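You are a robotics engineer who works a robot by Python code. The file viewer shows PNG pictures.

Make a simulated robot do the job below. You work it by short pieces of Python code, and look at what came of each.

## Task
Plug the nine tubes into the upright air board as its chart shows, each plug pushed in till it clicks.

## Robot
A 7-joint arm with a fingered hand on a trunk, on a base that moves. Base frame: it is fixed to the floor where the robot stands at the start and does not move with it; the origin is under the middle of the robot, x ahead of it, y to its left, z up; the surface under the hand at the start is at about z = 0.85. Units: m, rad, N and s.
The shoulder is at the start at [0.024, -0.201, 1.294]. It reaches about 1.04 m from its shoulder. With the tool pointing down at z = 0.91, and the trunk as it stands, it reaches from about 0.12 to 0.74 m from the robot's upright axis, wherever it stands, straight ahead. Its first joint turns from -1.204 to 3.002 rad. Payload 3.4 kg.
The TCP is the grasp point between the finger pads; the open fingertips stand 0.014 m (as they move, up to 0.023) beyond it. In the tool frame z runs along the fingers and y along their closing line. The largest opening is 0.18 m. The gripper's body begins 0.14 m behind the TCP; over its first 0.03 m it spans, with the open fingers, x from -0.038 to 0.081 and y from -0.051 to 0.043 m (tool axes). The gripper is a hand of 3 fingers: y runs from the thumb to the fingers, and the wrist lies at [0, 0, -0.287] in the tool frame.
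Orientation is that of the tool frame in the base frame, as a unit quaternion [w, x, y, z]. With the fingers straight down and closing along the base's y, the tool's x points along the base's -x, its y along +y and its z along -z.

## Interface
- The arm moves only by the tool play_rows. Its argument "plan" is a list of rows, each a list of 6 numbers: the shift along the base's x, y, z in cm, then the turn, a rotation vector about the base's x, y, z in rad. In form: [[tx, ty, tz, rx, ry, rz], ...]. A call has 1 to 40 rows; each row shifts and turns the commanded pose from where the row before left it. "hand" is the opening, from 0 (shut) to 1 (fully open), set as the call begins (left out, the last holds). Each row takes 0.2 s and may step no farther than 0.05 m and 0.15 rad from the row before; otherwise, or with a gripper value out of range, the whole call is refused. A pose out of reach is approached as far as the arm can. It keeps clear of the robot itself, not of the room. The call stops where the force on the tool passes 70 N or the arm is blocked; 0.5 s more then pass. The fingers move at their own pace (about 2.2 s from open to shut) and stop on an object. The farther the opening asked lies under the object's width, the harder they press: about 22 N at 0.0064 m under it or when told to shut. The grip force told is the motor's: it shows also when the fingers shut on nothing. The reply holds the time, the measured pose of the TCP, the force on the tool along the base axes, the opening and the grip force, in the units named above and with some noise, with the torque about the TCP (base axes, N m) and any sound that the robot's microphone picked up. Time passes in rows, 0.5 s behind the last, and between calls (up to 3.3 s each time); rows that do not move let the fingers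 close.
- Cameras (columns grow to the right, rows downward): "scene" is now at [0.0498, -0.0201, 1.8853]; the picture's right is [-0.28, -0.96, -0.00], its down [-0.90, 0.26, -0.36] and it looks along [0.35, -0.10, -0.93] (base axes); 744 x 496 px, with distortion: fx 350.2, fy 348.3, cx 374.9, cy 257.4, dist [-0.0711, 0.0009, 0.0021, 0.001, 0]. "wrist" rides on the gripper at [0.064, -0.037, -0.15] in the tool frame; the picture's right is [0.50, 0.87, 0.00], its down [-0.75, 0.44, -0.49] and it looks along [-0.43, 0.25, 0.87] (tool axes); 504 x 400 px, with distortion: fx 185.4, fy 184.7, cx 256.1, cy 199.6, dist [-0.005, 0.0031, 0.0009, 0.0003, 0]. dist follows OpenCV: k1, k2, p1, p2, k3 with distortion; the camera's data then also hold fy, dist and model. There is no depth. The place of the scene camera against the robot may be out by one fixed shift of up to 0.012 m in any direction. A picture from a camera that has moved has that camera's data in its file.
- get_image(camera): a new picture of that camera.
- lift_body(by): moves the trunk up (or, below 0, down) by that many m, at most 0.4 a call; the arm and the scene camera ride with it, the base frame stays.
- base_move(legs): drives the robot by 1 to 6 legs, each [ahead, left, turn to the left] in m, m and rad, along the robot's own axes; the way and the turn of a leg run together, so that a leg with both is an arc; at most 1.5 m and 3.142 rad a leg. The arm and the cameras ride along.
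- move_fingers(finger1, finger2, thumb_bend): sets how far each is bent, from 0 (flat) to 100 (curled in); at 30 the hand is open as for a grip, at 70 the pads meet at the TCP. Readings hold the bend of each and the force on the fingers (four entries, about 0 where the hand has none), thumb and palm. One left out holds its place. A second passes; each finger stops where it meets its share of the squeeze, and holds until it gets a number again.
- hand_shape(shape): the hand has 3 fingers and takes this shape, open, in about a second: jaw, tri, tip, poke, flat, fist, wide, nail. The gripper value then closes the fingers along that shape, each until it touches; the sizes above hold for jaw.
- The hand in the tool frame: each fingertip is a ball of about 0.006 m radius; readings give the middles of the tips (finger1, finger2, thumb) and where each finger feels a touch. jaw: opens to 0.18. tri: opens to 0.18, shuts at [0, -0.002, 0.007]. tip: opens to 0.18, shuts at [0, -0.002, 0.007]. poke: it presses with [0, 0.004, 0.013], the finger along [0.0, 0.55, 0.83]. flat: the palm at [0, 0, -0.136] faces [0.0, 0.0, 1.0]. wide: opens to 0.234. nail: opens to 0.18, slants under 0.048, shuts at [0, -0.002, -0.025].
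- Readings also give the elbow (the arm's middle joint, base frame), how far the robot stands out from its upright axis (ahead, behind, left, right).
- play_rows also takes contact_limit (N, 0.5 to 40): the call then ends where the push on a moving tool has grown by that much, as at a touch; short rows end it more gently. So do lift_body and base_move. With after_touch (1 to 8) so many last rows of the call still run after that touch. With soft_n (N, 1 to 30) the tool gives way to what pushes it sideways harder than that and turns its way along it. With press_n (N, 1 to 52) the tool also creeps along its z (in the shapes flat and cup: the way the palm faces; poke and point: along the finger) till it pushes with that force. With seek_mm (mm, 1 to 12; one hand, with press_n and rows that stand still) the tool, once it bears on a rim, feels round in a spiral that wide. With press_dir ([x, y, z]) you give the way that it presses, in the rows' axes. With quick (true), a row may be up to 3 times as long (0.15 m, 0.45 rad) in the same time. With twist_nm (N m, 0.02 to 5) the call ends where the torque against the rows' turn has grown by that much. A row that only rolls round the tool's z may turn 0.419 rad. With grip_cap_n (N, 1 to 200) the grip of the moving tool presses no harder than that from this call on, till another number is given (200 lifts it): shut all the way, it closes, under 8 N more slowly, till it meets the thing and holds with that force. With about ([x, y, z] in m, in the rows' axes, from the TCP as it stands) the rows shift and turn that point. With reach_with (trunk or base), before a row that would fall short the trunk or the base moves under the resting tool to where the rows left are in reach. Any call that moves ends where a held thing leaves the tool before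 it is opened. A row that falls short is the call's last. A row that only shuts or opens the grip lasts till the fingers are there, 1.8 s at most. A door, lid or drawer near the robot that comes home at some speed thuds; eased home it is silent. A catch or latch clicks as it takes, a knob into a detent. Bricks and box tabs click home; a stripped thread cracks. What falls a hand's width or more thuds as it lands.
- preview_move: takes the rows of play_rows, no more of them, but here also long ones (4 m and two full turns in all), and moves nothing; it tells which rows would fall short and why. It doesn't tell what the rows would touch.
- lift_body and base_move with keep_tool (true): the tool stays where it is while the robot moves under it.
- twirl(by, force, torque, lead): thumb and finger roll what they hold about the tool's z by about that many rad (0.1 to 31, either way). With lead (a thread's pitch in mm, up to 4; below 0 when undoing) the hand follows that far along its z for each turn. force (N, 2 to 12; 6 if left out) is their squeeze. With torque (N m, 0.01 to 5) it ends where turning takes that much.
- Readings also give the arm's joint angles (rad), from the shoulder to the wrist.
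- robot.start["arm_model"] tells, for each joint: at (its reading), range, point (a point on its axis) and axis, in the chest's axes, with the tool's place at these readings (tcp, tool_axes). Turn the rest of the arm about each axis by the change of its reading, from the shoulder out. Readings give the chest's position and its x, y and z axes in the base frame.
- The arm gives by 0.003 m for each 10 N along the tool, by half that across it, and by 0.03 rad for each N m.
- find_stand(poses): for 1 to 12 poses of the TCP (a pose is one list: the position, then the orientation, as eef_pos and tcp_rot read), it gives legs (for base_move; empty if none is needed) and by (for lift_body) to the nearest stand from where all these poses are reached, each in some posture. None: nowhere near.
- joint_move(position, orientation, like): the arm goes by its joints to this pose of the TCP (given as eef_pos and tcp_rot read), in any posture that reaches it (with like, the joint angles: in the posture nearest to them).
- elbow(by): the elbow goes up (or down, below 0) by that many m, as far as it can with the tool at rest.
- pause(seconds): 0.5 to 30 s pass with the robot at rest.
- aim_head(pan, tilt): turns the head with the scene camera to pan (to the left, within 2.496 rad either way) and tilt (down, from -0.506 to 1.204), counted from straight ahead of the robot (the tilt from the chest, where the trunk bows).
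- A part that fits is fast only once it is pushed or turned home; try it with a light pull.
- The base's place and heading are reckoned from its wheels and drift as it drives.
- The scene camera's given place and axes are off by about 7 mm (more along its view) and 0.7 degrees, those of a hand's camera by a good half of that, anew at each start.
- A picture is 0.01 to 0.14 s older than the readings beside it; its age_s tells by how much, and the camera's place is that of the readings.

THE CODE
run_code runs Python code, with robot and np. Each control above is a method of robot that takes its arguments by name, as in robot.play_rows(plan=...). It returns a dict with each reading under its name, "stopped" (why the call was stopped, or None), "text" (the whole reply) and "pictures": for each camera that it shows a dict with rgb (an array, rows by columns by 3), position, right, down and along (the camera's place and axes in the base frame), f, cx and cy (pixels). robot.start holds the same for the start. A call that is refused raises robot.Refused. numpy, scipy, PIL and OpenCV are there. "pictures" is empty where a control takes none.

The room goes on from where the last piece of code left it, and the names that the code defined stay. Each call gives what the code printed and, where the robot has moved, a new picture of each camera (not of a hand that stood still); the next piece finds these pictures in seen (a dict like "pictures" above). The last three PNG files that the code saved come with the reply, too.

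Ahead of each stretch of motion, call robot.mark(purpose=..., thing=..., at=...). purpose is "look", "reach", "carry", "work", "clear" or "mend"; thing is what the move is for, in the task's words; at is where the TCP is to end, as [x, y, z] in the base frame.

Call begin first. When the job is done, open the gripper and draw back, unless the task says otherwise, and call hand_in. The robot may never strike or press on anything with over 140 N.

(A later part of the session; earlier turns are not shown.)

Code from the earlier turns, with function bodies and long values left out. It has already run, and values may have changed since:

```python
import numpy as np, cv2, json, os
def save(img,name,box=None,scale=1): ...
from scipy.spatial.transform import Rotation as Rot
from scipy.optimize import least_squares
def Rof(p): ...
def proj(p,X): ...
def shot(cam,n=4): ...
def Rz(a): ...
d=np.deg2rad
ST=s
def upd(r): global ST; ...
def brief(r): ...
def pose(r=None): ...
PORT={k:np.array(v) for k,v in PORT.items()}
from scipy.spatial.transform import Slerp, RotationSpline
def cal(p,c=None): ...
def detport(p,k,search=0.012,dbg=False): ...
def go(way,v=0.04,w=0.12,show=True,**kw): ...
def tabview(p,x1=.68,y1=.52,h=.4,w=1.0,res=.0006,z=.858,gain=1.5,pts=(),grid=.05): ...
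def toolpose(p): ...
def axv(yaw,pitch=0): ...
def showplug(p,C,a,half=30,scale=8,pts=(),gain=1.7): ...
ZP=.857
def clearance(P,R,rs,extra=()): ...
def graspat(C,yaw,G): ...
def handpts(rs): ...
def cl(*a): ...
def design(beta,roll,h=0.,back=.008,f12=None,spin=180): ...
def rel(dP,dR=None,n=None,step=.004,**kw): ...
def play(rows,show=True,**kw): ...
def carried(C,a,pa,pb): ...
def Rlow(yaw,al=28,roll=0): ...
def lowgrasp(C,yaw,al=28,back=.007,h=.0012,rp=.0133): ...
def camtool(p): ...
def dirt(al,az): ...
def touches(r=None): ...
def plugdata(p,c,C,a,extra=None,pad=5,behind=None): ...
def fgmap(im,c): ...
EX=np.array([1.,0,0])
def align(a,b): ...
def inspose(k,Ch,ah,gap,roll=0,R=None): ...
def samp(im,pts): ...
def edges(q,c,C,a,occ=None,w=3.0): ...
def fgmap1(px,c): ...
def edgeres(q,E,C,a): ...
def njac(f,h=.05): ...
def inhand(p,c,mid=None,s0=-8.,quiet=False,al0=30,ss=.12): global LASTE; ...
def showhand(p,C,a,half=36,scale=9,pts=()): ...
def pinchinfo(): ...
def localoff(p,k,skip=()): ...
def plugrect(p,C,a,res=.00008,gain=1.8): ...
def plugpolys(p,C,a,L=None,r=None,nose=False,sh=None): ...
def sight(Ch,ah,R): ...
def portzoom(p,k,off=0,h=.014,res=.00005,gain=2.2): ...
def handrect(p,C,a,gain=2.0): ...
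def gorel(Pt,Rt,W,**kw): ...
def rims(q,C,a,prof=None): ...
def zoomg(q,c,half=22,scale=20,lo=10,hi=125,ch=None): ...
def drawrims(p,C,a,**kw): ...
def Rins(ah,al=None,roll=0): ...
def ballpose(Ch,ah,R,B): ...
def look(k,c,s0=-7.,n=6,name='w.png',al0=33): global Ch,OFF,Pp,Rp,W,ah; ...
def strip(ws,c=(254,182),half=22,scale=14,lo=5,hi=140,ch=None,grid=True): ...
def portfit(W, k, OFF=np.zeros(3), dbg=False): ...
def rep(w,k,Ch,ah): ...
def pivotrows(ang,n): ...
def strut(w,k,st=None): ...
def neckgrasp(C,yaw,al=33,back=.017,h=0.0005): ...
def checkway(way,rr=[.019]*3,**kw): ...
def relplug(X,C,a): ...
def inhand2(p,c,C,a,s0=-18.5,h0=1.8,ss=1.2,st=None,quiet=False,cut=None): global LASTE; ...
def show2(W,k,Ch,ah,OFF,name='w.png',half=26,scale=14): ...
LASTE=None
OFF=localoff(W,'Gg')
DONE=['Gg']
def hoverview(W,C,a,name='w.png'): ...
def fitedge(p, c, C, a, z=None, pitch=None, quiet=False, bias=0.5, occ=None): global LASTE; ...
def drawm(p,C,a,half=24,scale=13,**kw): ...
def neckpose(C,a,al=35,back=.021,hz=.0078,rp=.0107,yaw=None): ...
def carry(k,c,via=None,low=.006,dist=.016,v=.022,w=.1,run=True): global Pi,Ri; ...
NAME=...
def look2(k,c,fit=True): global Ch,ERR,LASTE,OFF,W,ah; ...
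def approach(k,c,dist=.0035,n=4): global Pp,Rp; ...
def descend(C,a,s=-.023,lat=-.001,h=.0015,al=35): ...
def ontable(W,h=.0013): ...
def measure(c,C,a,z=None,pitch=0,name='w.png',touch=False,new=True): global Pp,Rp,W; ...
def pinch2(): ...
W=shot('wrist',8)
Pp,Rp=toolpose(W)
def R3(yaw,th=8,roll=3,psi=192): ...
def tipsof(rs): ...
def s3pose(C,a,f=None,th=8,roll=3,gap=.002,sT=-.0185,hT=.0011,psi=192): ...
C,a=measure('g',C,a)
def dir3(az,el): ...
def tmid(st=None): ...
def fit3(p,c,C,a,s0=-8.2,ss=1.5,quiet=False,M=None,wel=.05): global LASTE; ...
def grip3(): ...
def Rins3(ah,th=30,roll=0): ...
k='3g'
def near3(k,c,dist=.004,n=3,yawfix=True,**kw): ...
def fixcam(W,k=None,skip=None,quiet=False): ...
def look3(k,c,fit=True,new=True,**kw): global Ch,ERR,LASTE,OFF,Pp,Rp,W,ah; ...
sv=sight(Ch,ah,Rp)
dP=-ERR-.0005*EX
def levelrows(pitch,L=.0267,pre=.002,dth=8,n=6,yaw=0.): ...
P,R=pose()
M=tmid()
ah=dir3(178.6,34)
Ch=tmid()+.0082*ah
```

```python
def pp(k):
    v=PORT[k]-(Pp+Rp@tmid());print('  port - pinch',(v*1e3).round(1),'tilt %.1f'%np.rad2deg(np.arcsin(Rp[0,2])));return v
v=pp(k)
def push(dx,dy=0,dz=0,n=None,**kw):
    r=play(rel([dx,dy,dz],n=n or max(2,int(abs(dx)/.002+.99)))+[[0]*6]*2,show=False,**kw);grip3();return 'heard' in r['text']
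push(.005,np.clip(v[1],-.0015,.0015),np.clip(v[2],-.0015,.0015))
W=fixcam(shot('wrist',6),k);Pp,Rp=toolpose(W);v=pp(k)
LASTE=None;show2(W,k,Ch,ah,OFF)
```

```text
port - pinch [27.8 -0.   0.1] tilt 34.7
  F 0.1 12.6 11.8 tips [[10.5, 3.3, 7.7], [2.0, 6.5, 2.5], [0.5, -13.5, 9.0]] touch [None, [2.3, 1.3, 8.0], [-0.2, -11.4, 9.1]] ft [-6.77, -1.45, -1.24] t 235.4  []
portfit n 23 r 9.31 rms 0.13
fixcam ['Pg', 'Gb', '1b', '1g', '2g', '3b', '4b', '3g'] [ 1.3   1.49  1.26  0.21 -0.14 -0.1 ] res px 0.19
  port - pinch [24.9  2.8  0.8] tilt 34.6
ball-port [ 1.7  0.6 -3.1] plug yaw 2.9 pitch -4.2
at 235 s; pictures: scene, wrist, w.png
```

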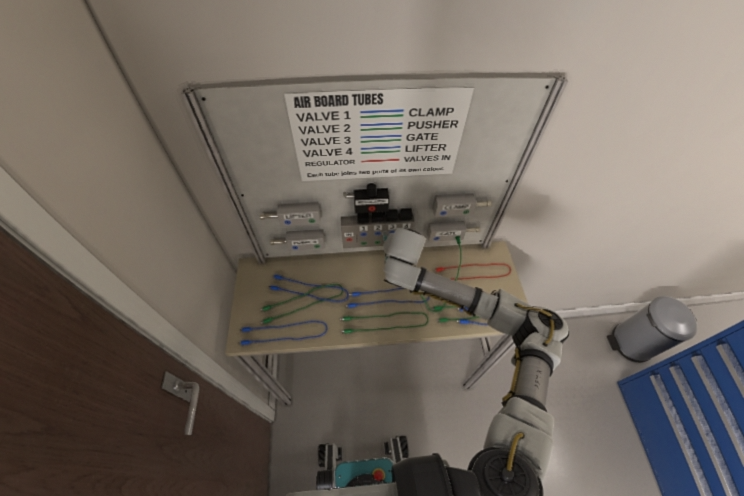

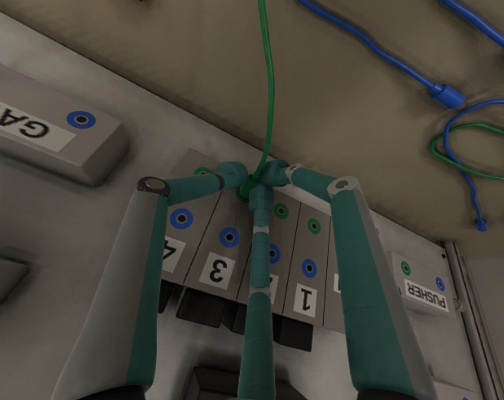

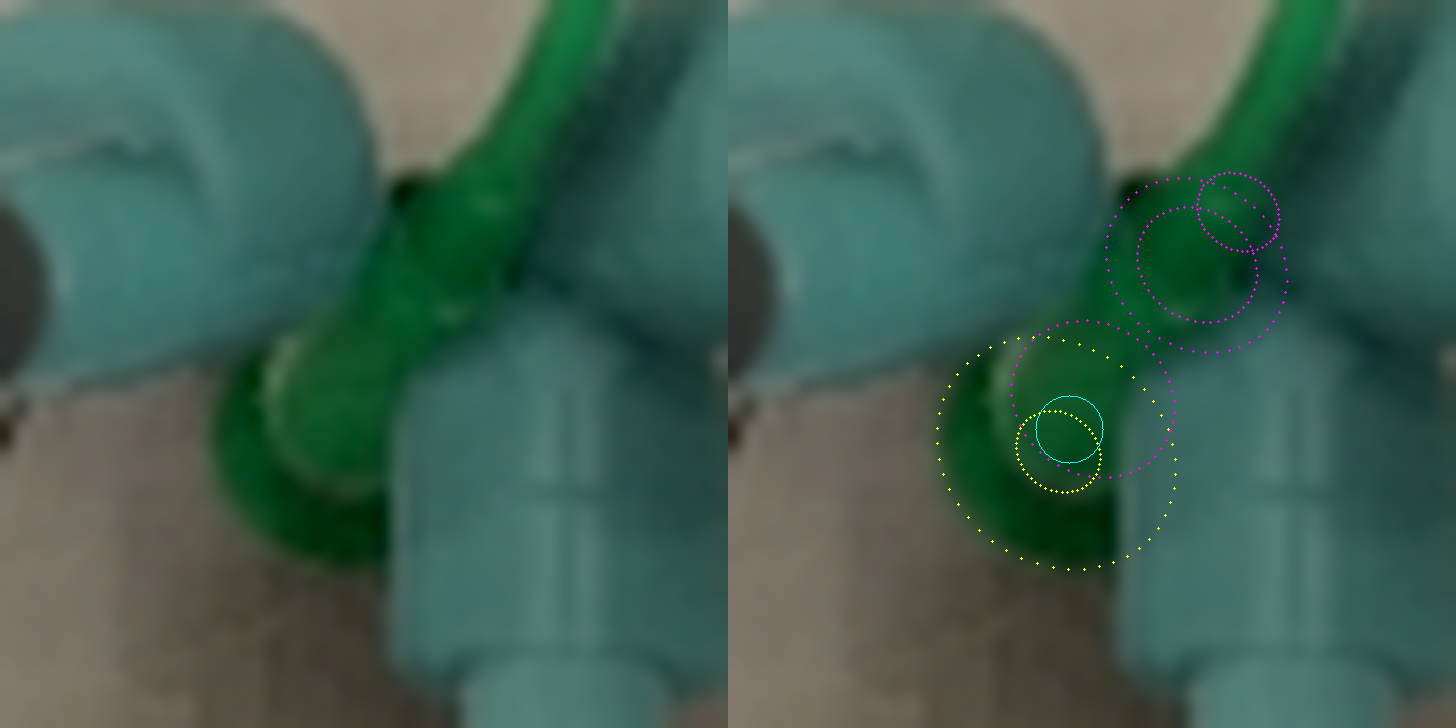

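```python
h=push(.004,.0015,.0003)
W=fixcam(shot('wrist',6),k);Pp,Rp=toolpose(W);v=pp(k)
LASTE=None;show2(W,k,Ch,ah,OFF)
```

```text
F 9.9 14.6 12.2 tips [[8.7, 3.1, 7.1], [1.8, 4.7, 3.5], [-0.4, -15.1, 8.5]] touch [[5.7, 3.0, 7.3], [2.3, 2.7, 7.6], [-0.5, -10.4, 8.6]] ft [-10.85, -2.5, -0.95] t 236.8  []
portfit n 19 r 9.30 rms 0.15
fixcam ['Pg', 'Gb', '1b', '1g', '2g', '3b', '4b', '3g'] [ 0.17  2.    0.53  0.18 -0.08 -0.07] res px 0.22
  port - pinch [21.1 -1.2  0.2] tilt 34.5
ball-port [ 5.6  3.4 -3. ] plug yaw 3.0 pitch -4.3
at 237 s; pictures: scene, wrist, w.png
```

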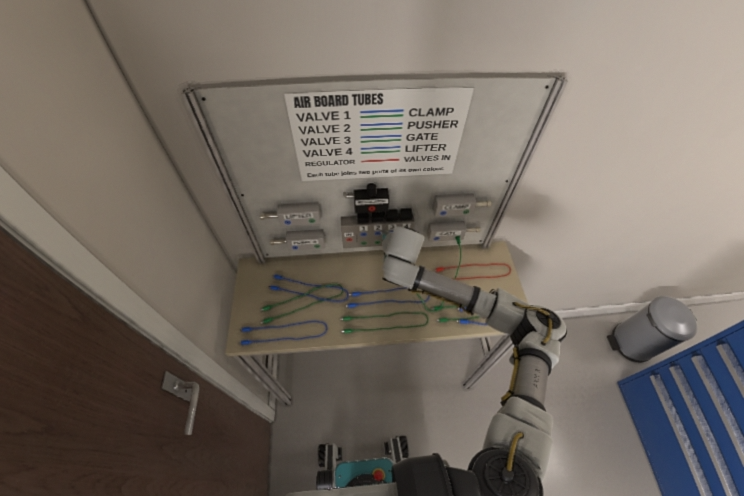

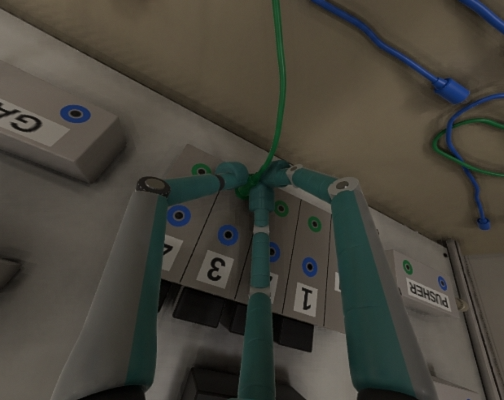

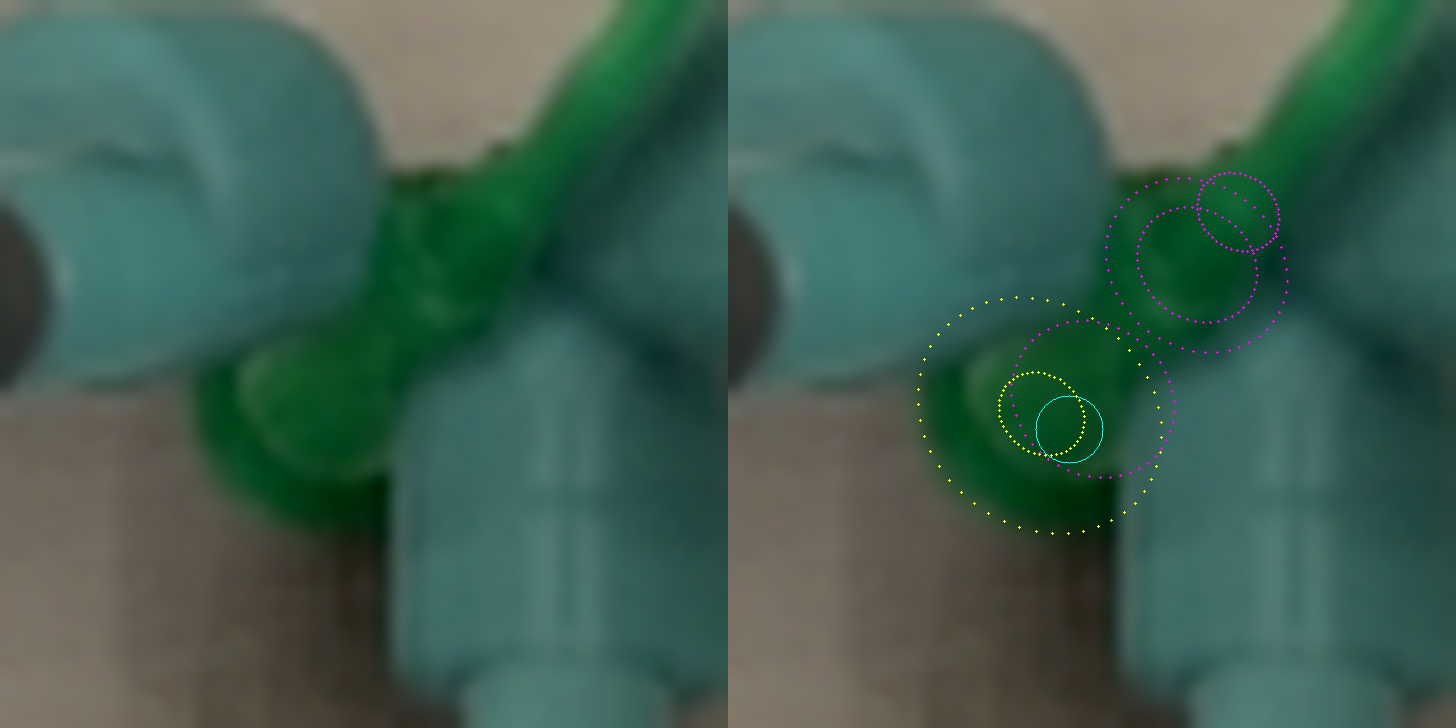

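```python
h=push(.0035,-.0005,0)
W=fixcam(shot('wrist',6),k);Pp,Rp=toolpose(W);v=pp(k)
LASTE=None;show2(W,k,Ch,ah,OFF)
```

```text
F 9.6 13.0 12.0 tips [[9.2, 3.7, 8.2], [0.8, 5.4, 2.4], [0.1, -13.8, 8.0]] touch [[4.8, 3.1, 7.3], [2.4, 3.3, 7.0], [-1.2, -9.7, 7.5]] ft [-9.39, -1.01, -0.94] t 238.4  ['heard: snap']
portfit n 17 r 9.30 rms 0.13
fixcam ['Pg', 'Gb', '1b', '1g', '2g', '3b', '4b', '3g'] [ 0.9   1.93  0.39  0.17 -0.08 -0.07] res px 0.23
  port - pinch [18.8 -1.5 -1.2] tilt 34.5
ball-port [ 8.1  3.1 -2.5] plug yaw 3.0 pitch -4.4
at 238 s; pictures: scene, wrist, w.png
```

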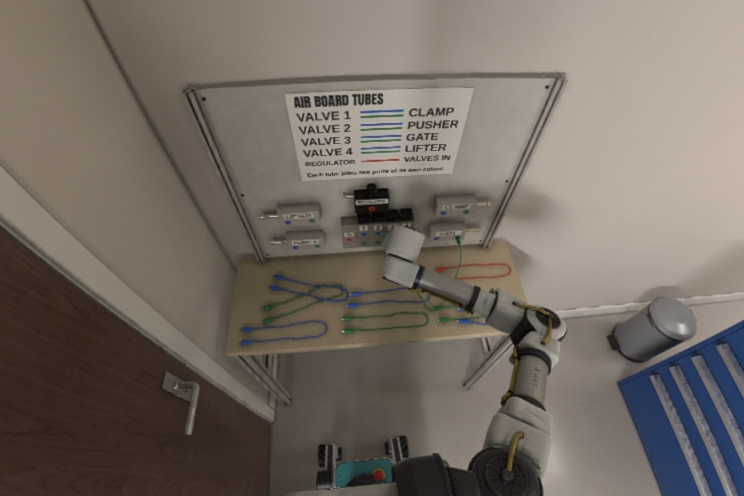

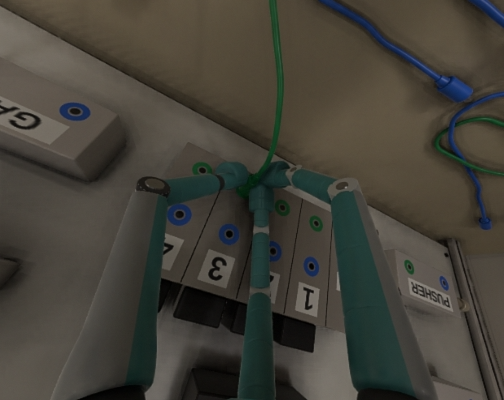

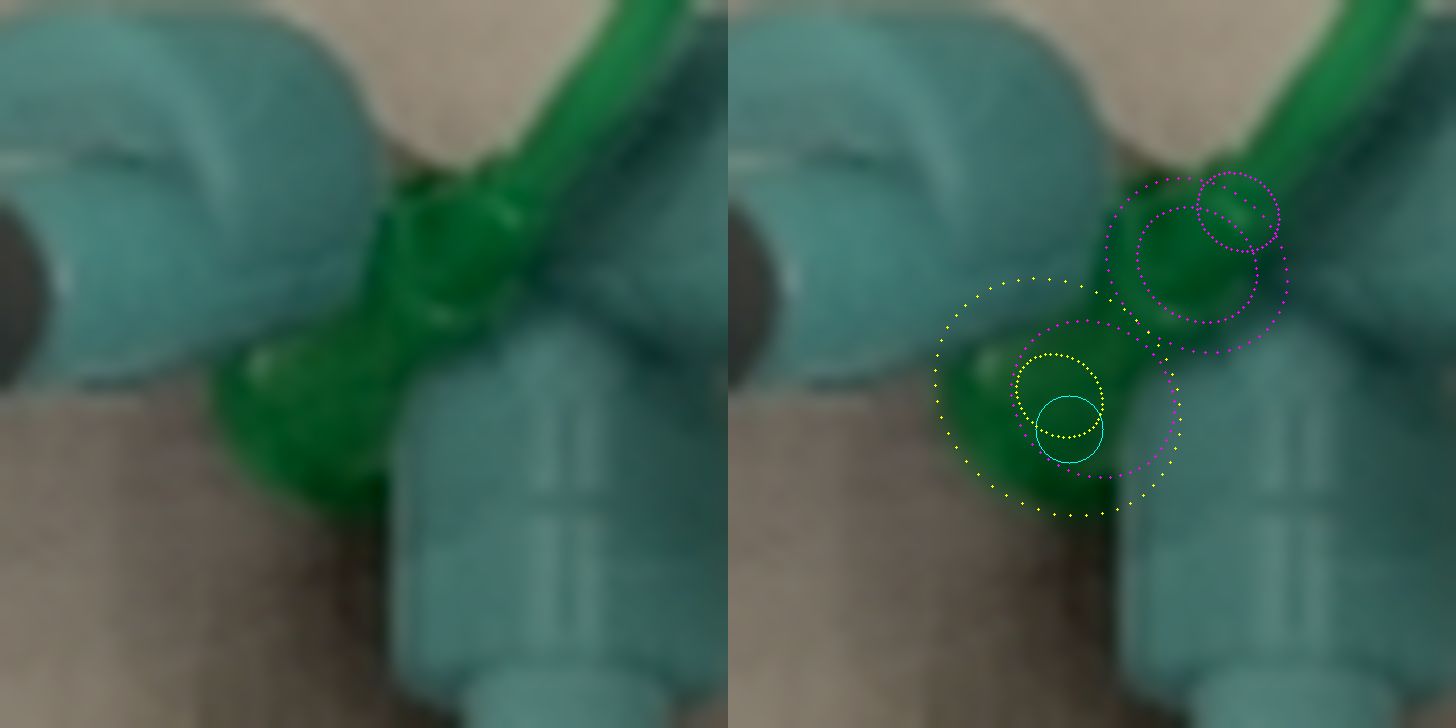

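```python
push(-.006,0,0,n=3)
```

```text
F 0.0 10.8 10.3 tips [[9.3, 4.8, 7.8], [0.8, 5.4, 2.4], [0.1, -13.8, 8.0]] touch [None, [1.5, 2.5, 6.9], [0.1, -9.4, 8.1]] ft [-1.1, -0.4, -0.4] t 239.6 stopped in row 4: the held thing left the tool; the commanded pose is now the measured one []
at 240 s; pictures: scene, wrist
```

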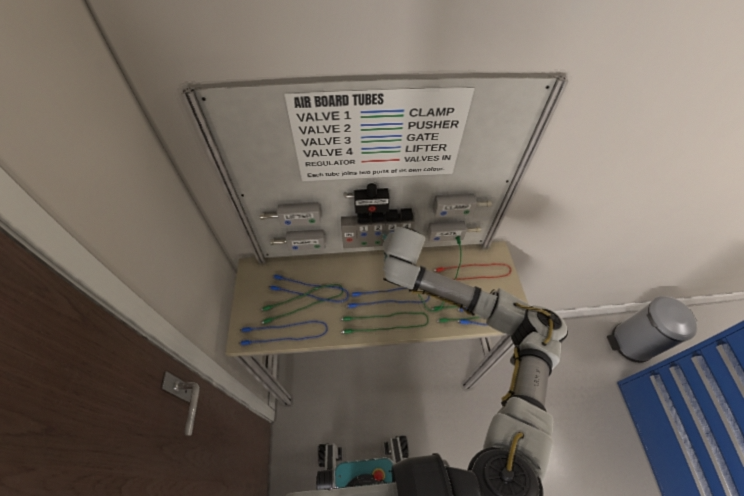

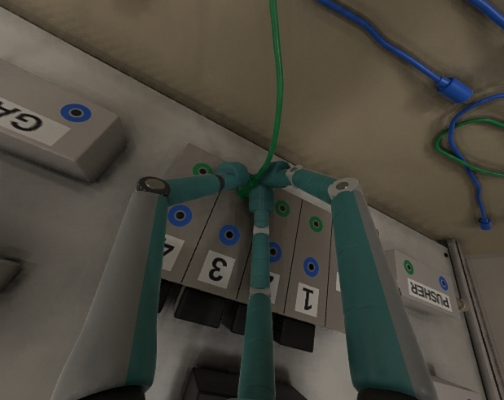

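```python
push(-.003,0,0,n=2)
F=ST.get('mean force',ST['ft_force'])
if F[0]>1.5:
    DONE.append('3g')
    robot.mark(purpose='clear',thing='plug in port '+NAME[k],at=(pose()[0]+[-.03,0,.04]).round(3).tolist())
    r=upd(robot.move_fingers(finger1=68,finger2=67.5,thumb_bend=62));grip3()
W=shot('wrist',4);S=shot('scene',6)
save(tabview(cal(S),x1=.66,h=.4),'s.png')
```

```text
F 0.1 10.5 9.8 tips [[9.3, 4.8, 7.8], [-0.3, 5.8, 3.3], [0.1, -13.8, 8.0]] touch [None, [1.0, 3.1, 7.6], [0.1, -9.9, 8.4]] ft [4.62, 0.07, -1.13] t 240.5  []
  F 0.1 0.1 0.1 tips [[7.7, 5.8, 6.8], [-10.6, 7.0, 6.3], [-0.9, -24.7, 8.0]] touch [None, None, None] ft [0.97, 0.0, -0.37] t 241.7  []
at 242 s; pictures: scene, wrist, s.png
```

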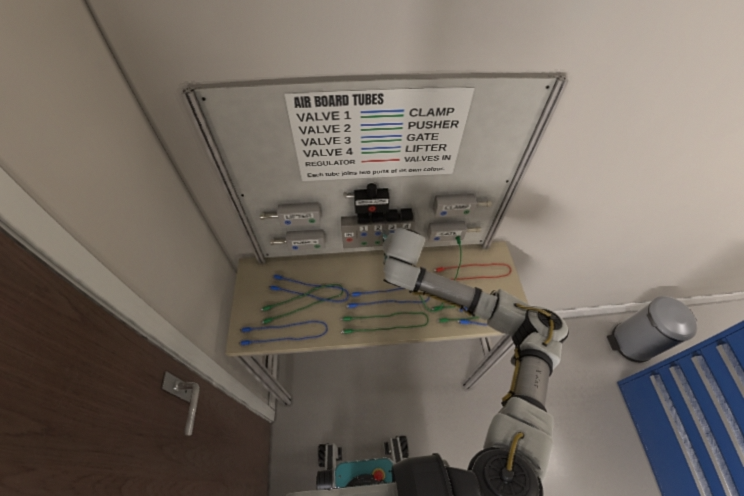

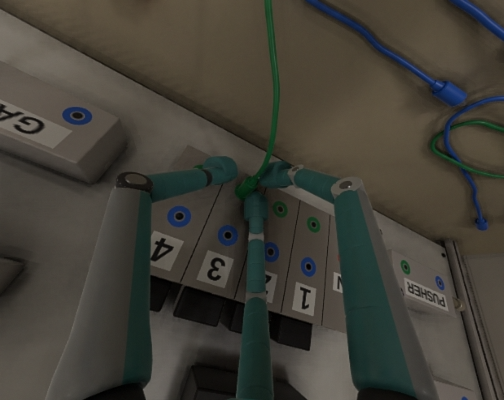

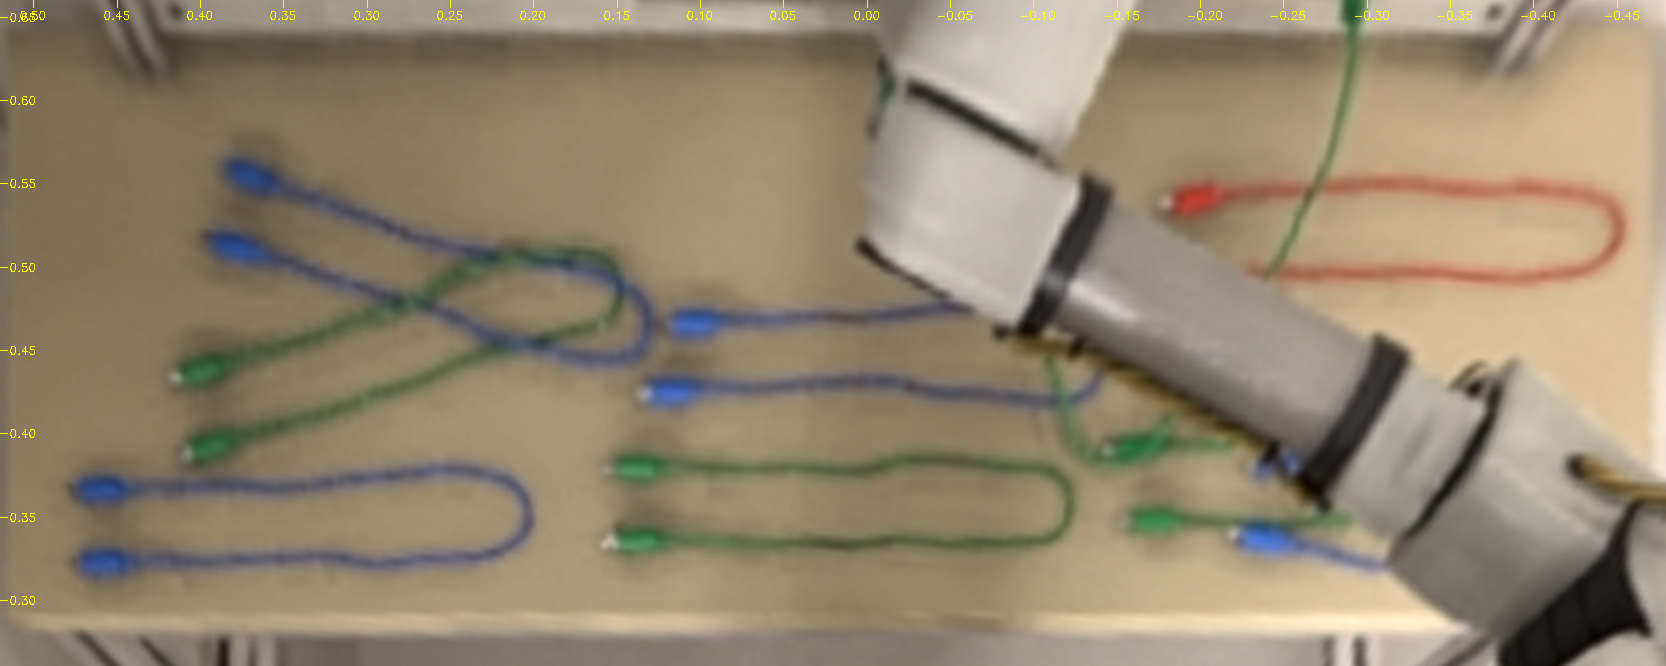

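```python
def reach(c,X,yaw,via=None,up=(-.018,.002,.04),hT=.021,v=.04,w=.13,th=8,roll=2,run=True,thing=None,z=None,**kw):
    global C,a
    C=np.array([X[0],X[1],ZP]);a=axv(yaw)
    Pt,Rt=s3pose(C,a,hT=hT,gap=.0015,sT=-.0178,th=th,roll=roll);P,R=pose();sl=Slerp([0,1],Rot.from_matrix([R,Rt]))
    way=[]
    if up is not None: way.append((P+up,sl(.02).as_matrix()))
    if via is None:
        m=(P+Pt)/2;m[2]=max(P[2]+.03,Pt[2]+.08);m[0]=min(m[0],.5);via=[(m,.6)]
    way+=[(np.array(p_),sl(t_).as_matrix()) for p_,t_ in via]+[(Pt+[0,0,.035],sl(.97).as_matrix()),(Pt,Rt)]
    checkway(way,[.011,.012,.025],v=v,w=w)
    if not run: return
    robot.mark(purpose='reach',thing=thing or {'g':'green','b':'blue','r':'red'}[c]+' tube plug',at=(Pt-[0,0,hT]).round(3).tolist())
    go(way,v=v,w=w,show=False,**kw);grip3()
    C,a=measure(c,C,a,z=z)
reach('g',(.379,.137),91)
```

```text
18 ['valves 12.5 #21', 'valves 24.1 #21', 'valves 36.5 #21', 'valves 47.3 #21', 'valves 53.7 #42', 'valves 58.9 #42', 'valves 63.3 #48', 'valves 64.6 #54', 'valves 65.0 #55', 'valves 66.9 #55', 'valves 72.3 #55', 'valves 85.5 #55', 'valves 103.7 #55', 'valves 121.8 #55', 'valves 135.1 #55', 'valves 139.1 #55', 'reg 137.8 #75', 'reg 136.4 #75']
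every row is in reach
fingertips at the last pose, as now bent (base frame): [[0.369, 0.116, 0.877], [0.362, 0.135, 0.88], [0.396, 0.131, 0.877]]
  F 0.0 0.0 0.0 tips [[7.7, 5.8, 6.8], [-10.6, 7.0, 6.3], [-0.9, -24.7, 8.0]] touch [None, None, None] ft [0.1, 0.6, 0.1] t 245.9  []
edgefit [381.16 137.37  92.46   0.43] z 857.0 pitch 0 rms 0.68 n 58
tips rel. plug [[-20.3, 12.6, 21.7], [-2.7, 17.0, 24.8], [-6.3, -15.8, 21.5]] pic-eef [ 0.9 -1.   0.5]
at 246 s; pictures: scene, wrist, w.png
```

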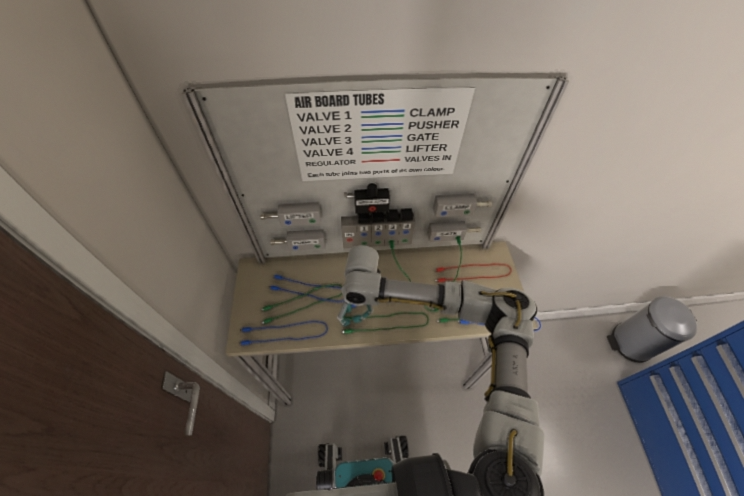

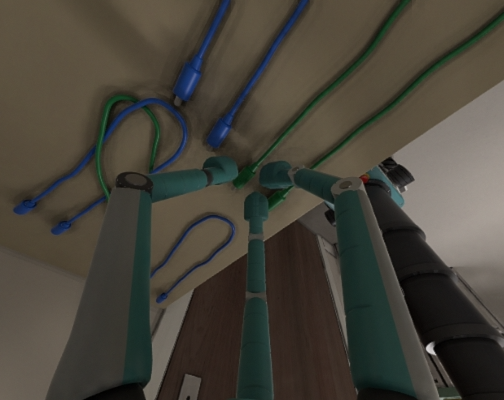

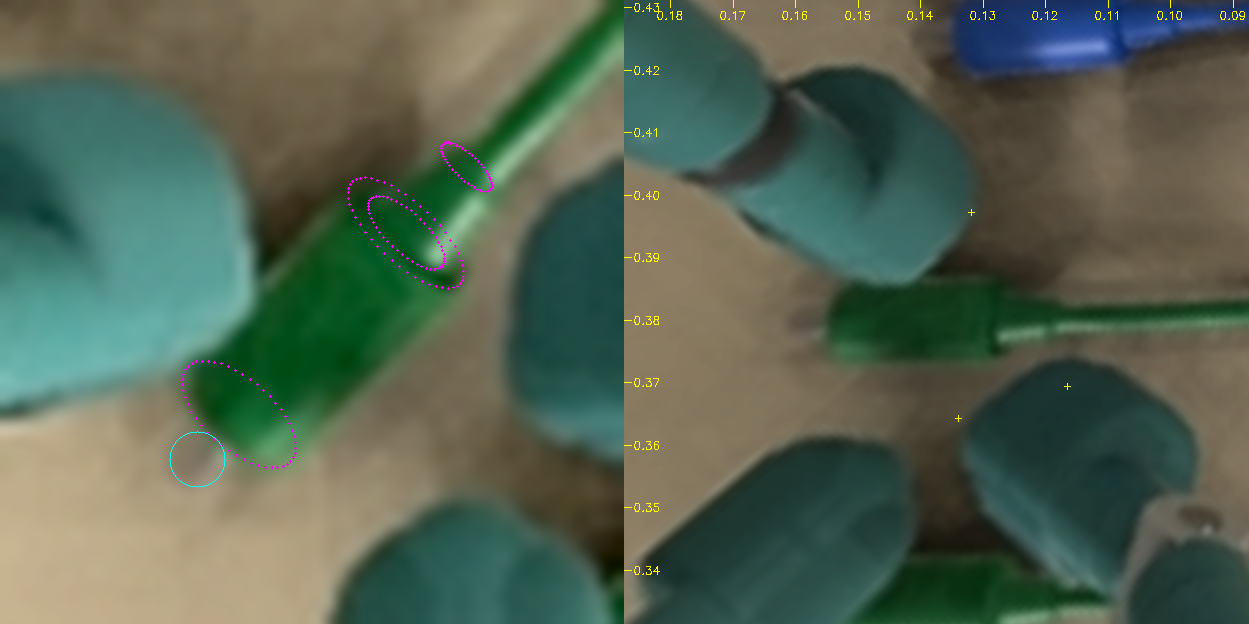

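```python
LOG=[]
def lower(c,C,a,sT=-.0172,gap=.0015,th=8,roll=2,hT=.0016,margin=.0028,rise=.001):
    Pt,Rt=s3pose(C,a,hT=hT+margin,gap=gap,sT=sT,th=th,roll=roll)
    dP=Pt-Pp;dR=Rot.from_matrix(Rt@Rp.T).as_rotvec();z0=pose()[0][2]
    rows=rel(dP*[1,1,.4],dR,n=2)+rel(dP*[0,0,.48],n=2)+rel(dP*[0,0,.12],n=1)+rel([0,0,-.0066],n=11)+rel([0,0,rise],n=1)
    r=play(rows,contact_limit=1.2,after_touch=1,grip_cap_n=22,show=False);grip3()
    P,R=pose();f=np.array(ST['fingertips']);zz=(P+f@R.T)[:,2]
    print('  went down %.1f (planned %.1f); tips above table by eef'%((z0-P[2])*1e3,(-dP[2]+margin-rise)*1e3),((zz-.8503)*1e3).round(1));LOG.append((C.copy(),zz))
def close(c):
    global C,a,Ch,ah
    r=upd(robot.move_fingers(finger1=71,finger2=76,thumb_bend=76));grip3()
def held(c):
    global C,a,Ch,ah
    C,a=measure(c,C,a);t=touches()
    if t[1] is not None and t[2] is not None: print('  touches rel plug',relplug(Pp+np.array([t[1],t[2]])@Rp.T,C,a).tolist())
    Ch=Rp.T@(C-Pp);ah=Rp.T@a;print('  in hand',(Ch*1e3).round(1),'az %.1f'%(np.rad2deg(np.arctan2(ah[1],ah[0]))%360))
a=axv(91)
lower('g',C,a)
C,a=measure('g',C,a)
```

```text
F 2.6 0.0 0.0 tips [[8.3, 5.5, 8.0], [-10.6, 7.0, 6.3], [-0.9, -24.7, 8.0]] touch [[10.2, 2.2, 14.4], None, None] ft [0.4, -1.5, 2.4] t 249.8  []
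  went down 19.1 (planned 19.1); tips above table by eef [ 7.5 12.   8.7]
edgefit [381.9  135.42  91.39   0.23] z 857.0 pitch 0 rms 0.85 n 57
tips rel. plug [[-17.7, 13.1, -1.2], [0.1, 18.2, 3.2], [-2.8, -14.7, -0.0]] pic-eef [ 0.8 -0.2 -2. ]
at 250 s; pictures: scene, wrist, w.png
```

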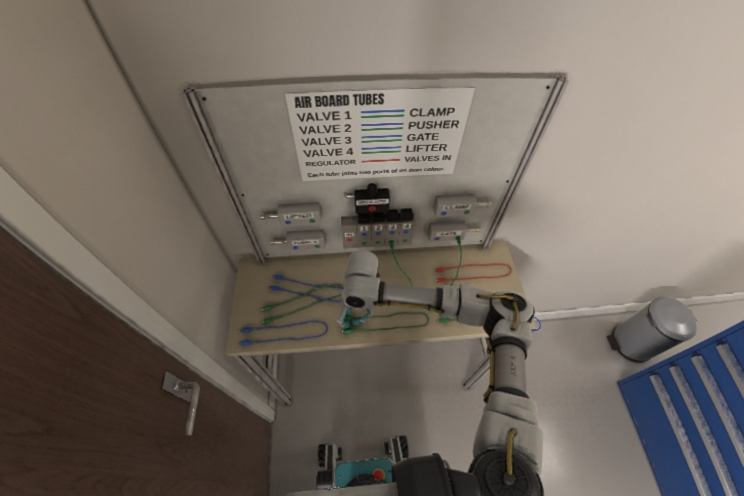

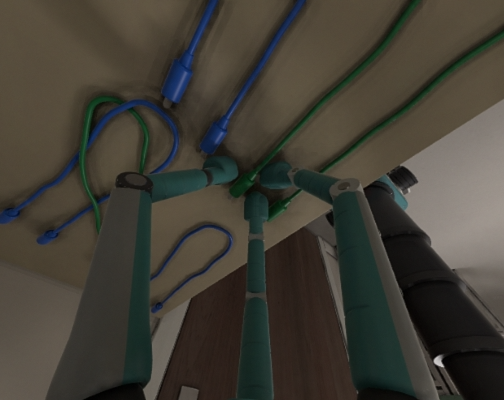

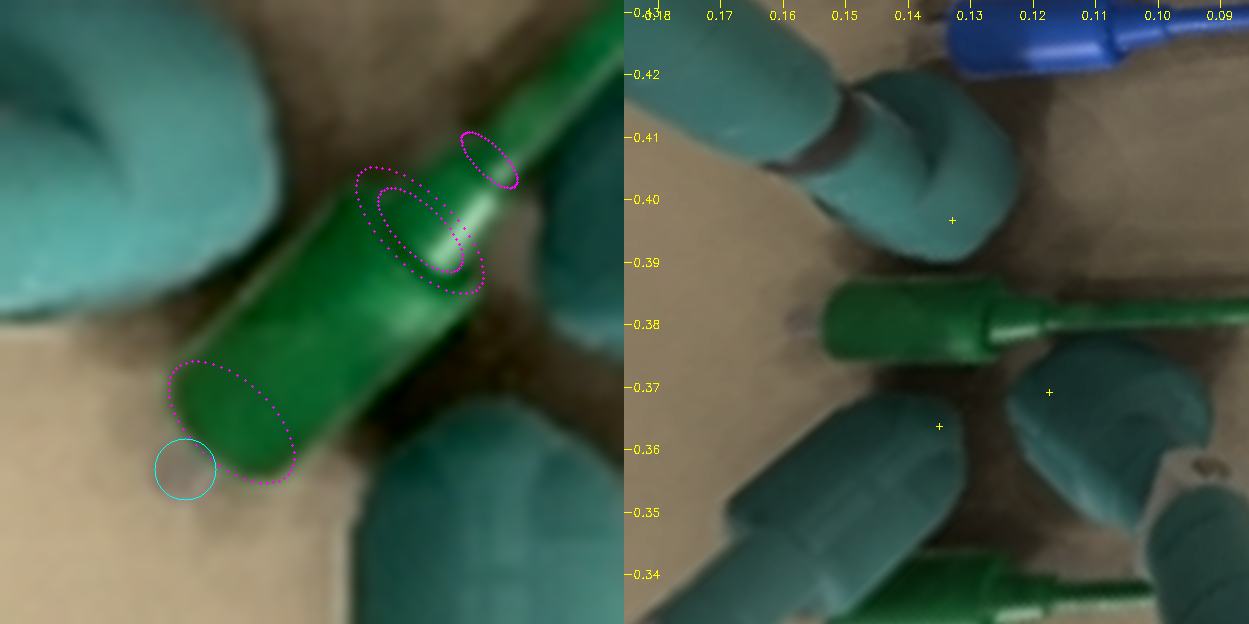

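```python
def ontouch(W):
    Pp,Rp=toolpose(W);t=[x for x in touches() if x is not None]
    if not t: print('  no touch');return W
    z=min((Pp+Rp@x)[2] for x in t);q=dict(W);q['position']=np.array(W['position'])+[0,0,.8503-z];print('  touch z corr %.1f'%((.8503-z)*1e3));return q
def settle(c,sT=-.0175,gap=.0012,th=8,roll=2,run=True,yaw=None,extra=.0008):
    global C,a,W
    W=ontouch(W);C,a=measure(c,C,a,new=False)
    if yaw is not None: a=axv(yaw)
    Pt,Rt=s3pose(C,a,gap=gap,sT=sT,th=th,roll=roll);dP=Pt-Pp;F=ST['finger forces'];dP[2]=.00045*(F[0]+F[1]+F[4])+extra
    dR=Rot.from_matrix(Rt@Rp.T).as_rotvec()*[0,0,1]
    if abs(dR[2])<d(3): dR*=0
    print('  settle',(dP*1e3).round(1),np.rad2deg(dR).round(1))
    if run: play(rel(dP*[.2,.2,1],n=1)+rel(dP*[.8,.8,0],dR,n=1),show=False);grip3()
settle('g')
close('g');held('g')
```

```text
touch z corr 1.1
edgefit [381.54 136.18  91.75   0.23] z 857.0 pitch 0 rms 0.82 n 59
tips rel. plug [[-18.4, 12.9, -0.1], [-0.6, 17.8, 4.3], [-3.7, -15.0, 1.1]] pic-eef [ 0.8 -0.2 -0.9]
  settle [ 1.9 -1.6  2. ] [-0.  0.  0.]
  F 0.1 0.1 0.0 tips [[9.0, 5.5, 6.6], [-10.6, 7.0, 6.3], [-0.9, -24.7, 8.0]] touch [None, None, None] ft [-0.1, 0.3, 0.2] t 250.8  []
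  F 0.0 0.1 11.0 tips [[10.7, 3.5, 8.5], [4.3, 4.0, 0.6], [-0.2, -3.7, 3.0]] touch [None, None, [1.9, -1.3, 5.9]] ft [0.1, 0.4, 2.3] t 251.9  []
edgefit [380.46 131.53  89.35   0.5 ] z 857.0 pitch 0 rms 0.00 n 0
tips rel. plug [[-17.4, 6.3, 3.4], [-12.5, 8.0, 12.1], [-6.0, 1.6, 10.4]] pic-eef [ 0.1  0.  -1.4]
  in hand [-4.1 -6.6 14. ] az 193.4
at 252 s; pictures: scene, wrist, w.png
```

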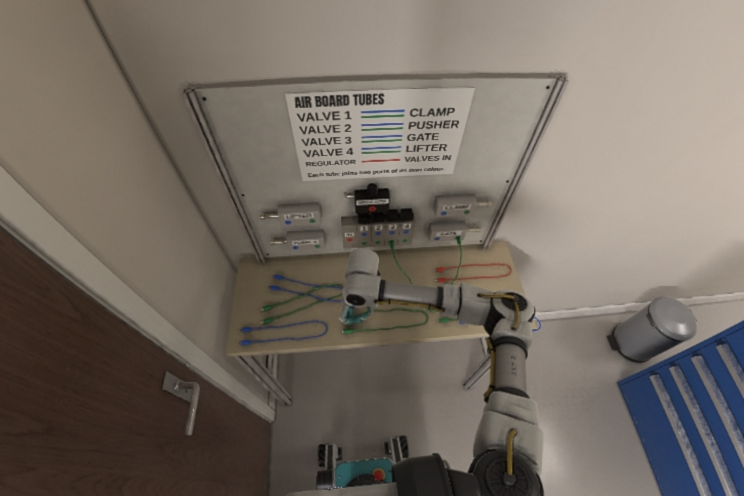

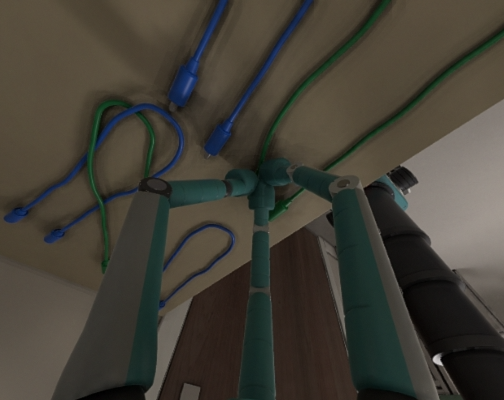

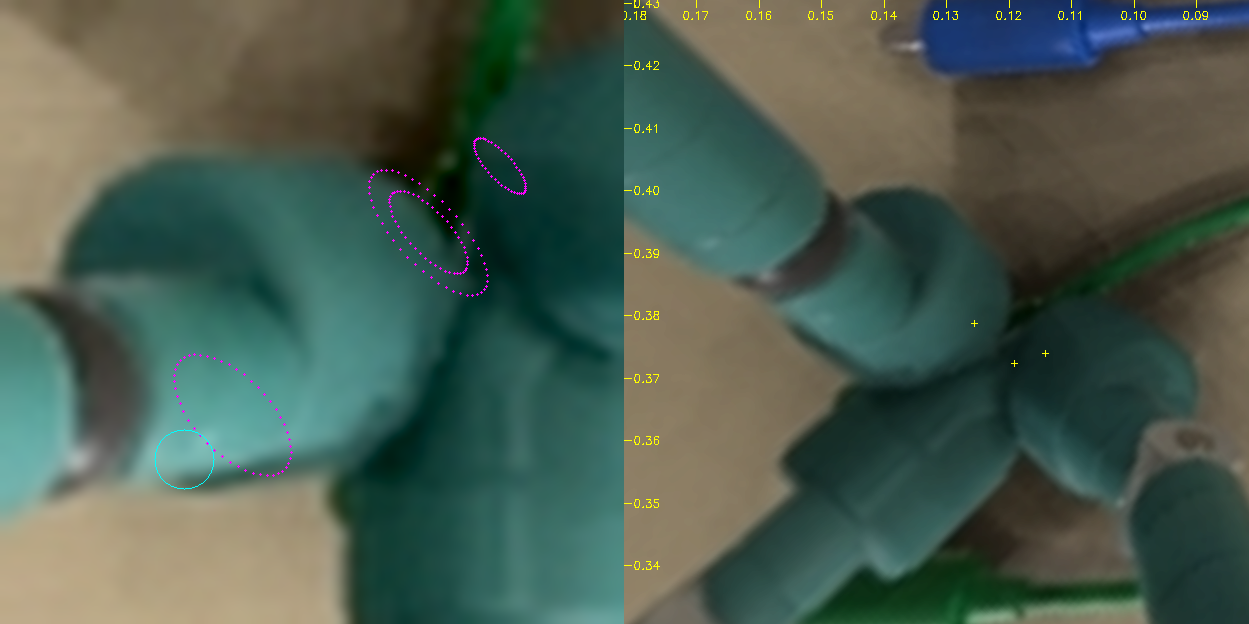

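```python
robot.mark(purpose='mend',thing='green tube plug: grip again, lower',at=pose()[0].round(3).tolist())
r=upd(robot.move_fingers(finger1=68,finger2=67.5,thumb_bend=62));grip3()
W=shot('wrist',6);Pp,Rp=toolpose(W);f=np.array(ST['fingertips'])
save(tabview(cal(W),x1=C[0]+.05,y1=C[1]+.05,h=.1,w=.1,res=.00016,z=.857,grid=.01,pts=Pp+f@Rp.T),'w.png')
```

```text
F 0.0 1.2 0.0 tips [[9.0, 5.4, 7.4], [-13.3, 15.1, 9.5], [-0.3, -18.4, 3.5]] touch [None, [-16.5, 13.1, 15.6], None] ft [0.21, -0.47, 3.98] t 253.3  []
at 255 s; pictures: scene, wrist, w.png
```

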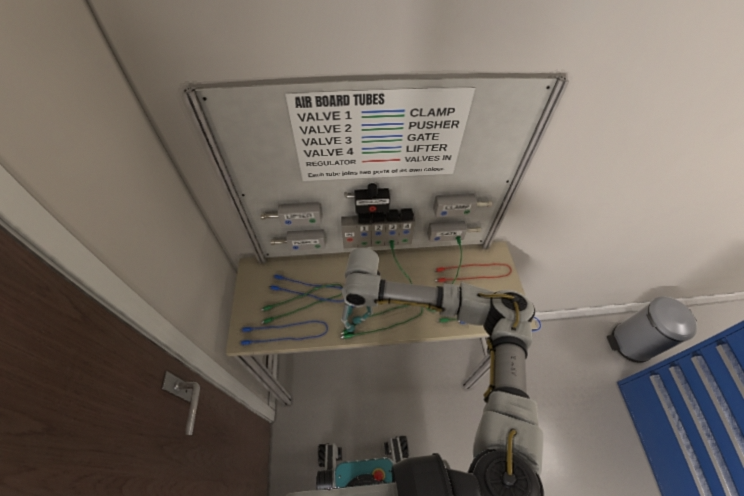

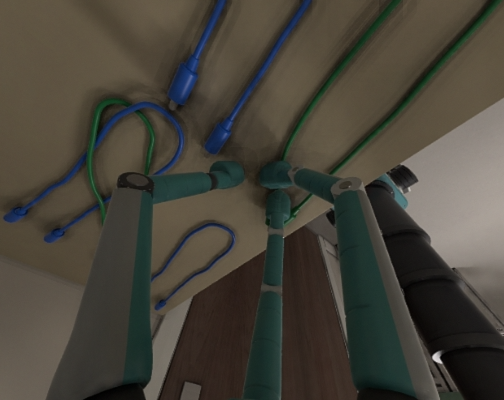

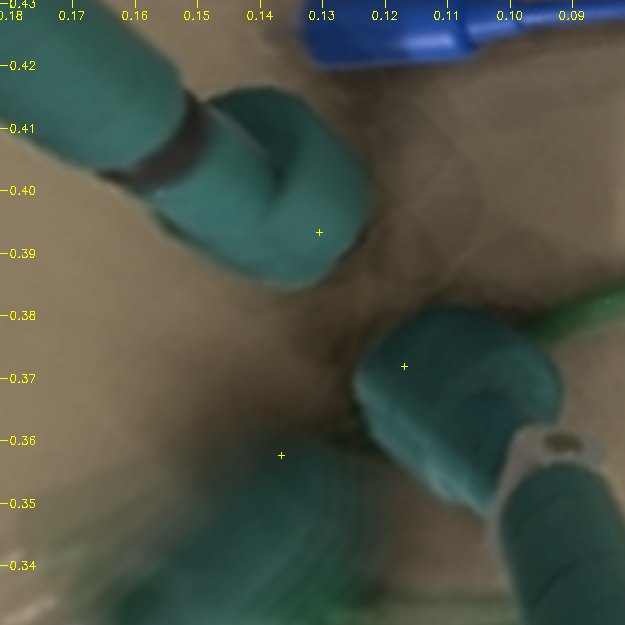

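```python
r=upd(robot.pause(seconds=.5));brief(r)
W=shot('wrist',4);S=shot('scene',4)
save(np.clip(W['rgb'].astype(float)*1.8,0,255).astype(np.uint8),'w.png',box=(200,120,380,270),scale=6)
save(tabview(cal(S),x1=.46,y1=.25,h=.2,w=.42,res=.0004),'s.png')
```

```text
{'t': 256.1, 'stopped': None, 'eef_pos': [0.3748, 0.1269, 0.8728], 'ft_force': [0.5, 4.0, 9.9], 'moment': [-0.06, 0.28, -0.12], 'finger_gap': 0.0107, 'grip_force': 1.0, 'bend': [68.0, 67.0, 62.0], 'finger forces': [0.0, 0.6, 0.1, 0.0, 0.1, 0.0], 'fingertips': [[0.009, 0.0054, 0.0074], [0.0096, 0.0341, 0.0114], [0.0001, -0.0184, 0.0042]], 'joint angles': [1.248, 0.494, -1.506, 1.831, 1.332, -1.428, -2.033]}
  >> mean force: [1.67, 3.31, 9.17]
  >> touch: [-, [0.0058, 0.0351, 0.0168], -]
at 256 s; pictures: scene, wrist, w.png, s.png
```

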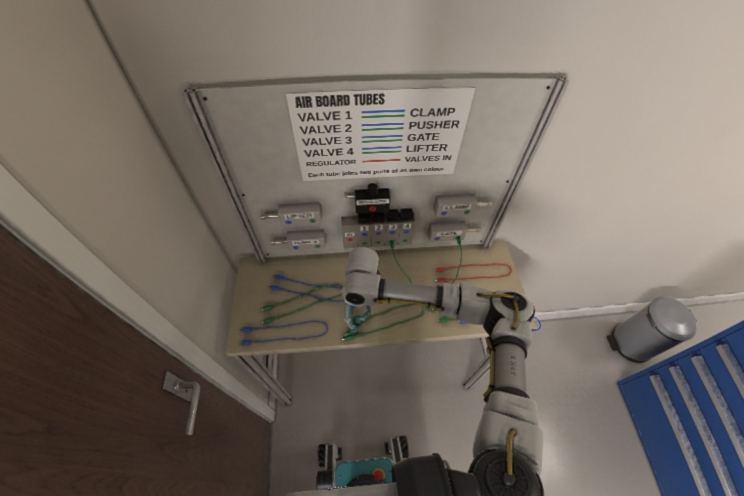

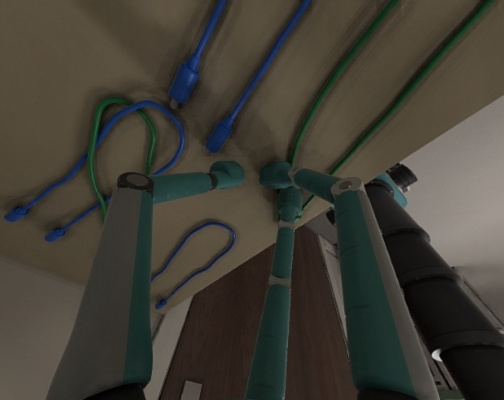

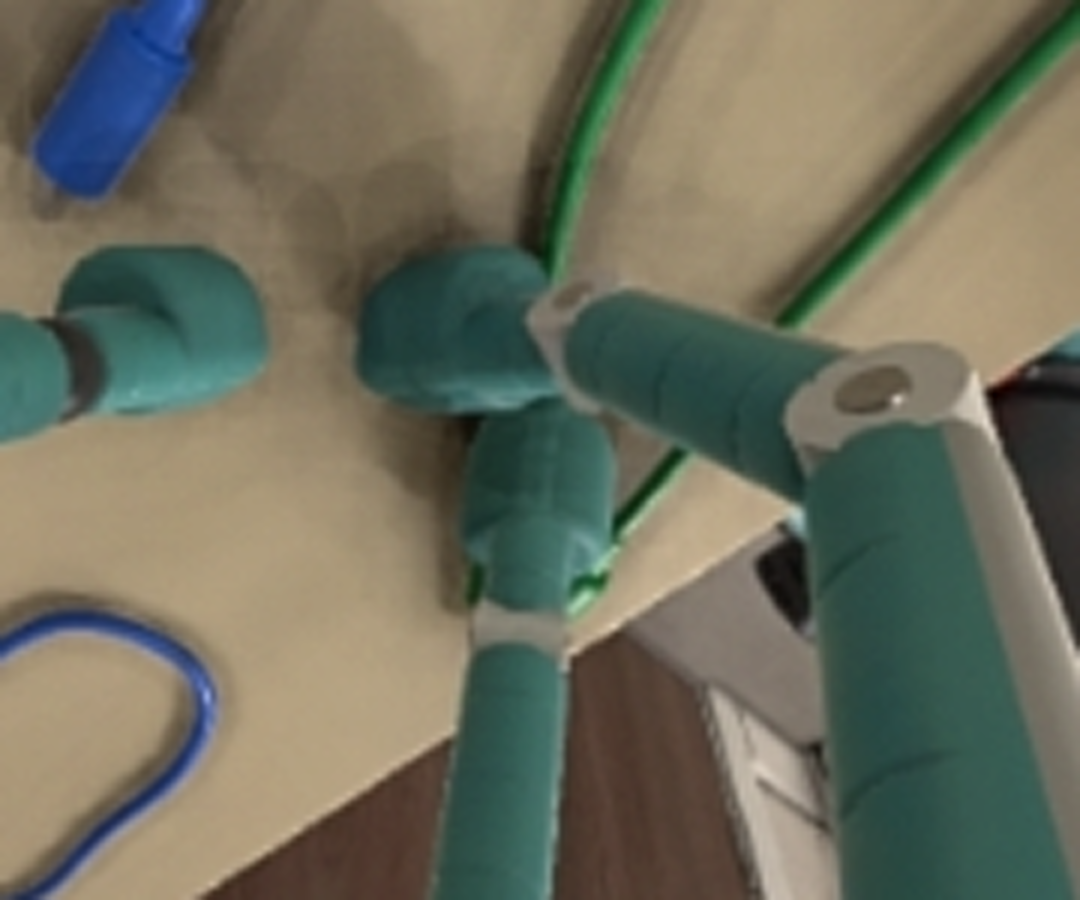

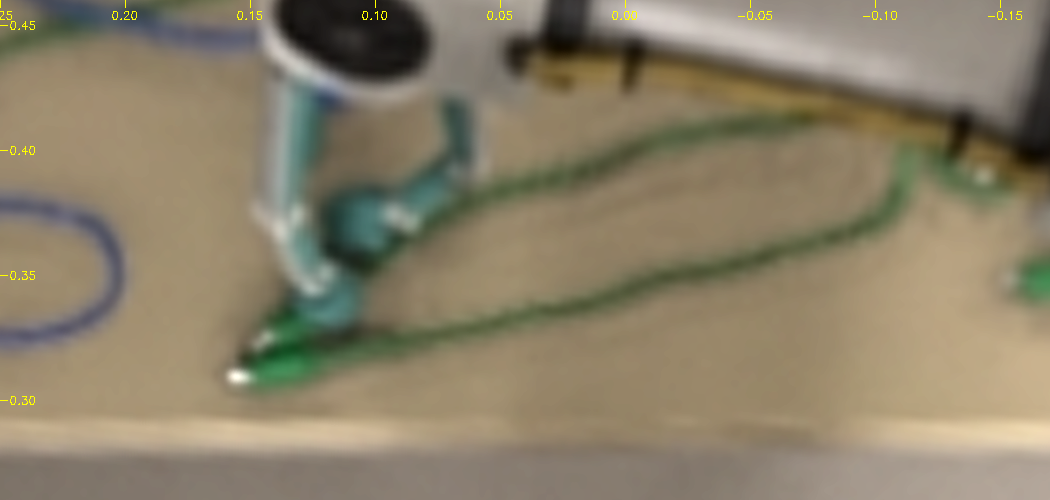

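```python
play(rel([0,0,.008],n=5)+rel([0,0,.016],n=4),show=False);grip3()
W=shot('wrist',4);S=shot('scene',4)
save(tabview(cal(S),x1=.46,y1=.25,h=.2,w=.42,res=.0004),'s.png')
save(tabview(cal(W),x1=.42,y1=.2,h=.15,w=.2,res=.00025,grid=.01),'w.png')
```

```text
F 0.0 0.0 0.1 tips [[9.0, 5.4, 7.4], [15.9, 34.8, 12.3], [-0.1, -23.8, 6.9]] touch [None, None, None] ft [-0.4, -0.1, 0.2] t 258.4  []
at 258 s; pictures: scene, wrist, s.png, w.png
```

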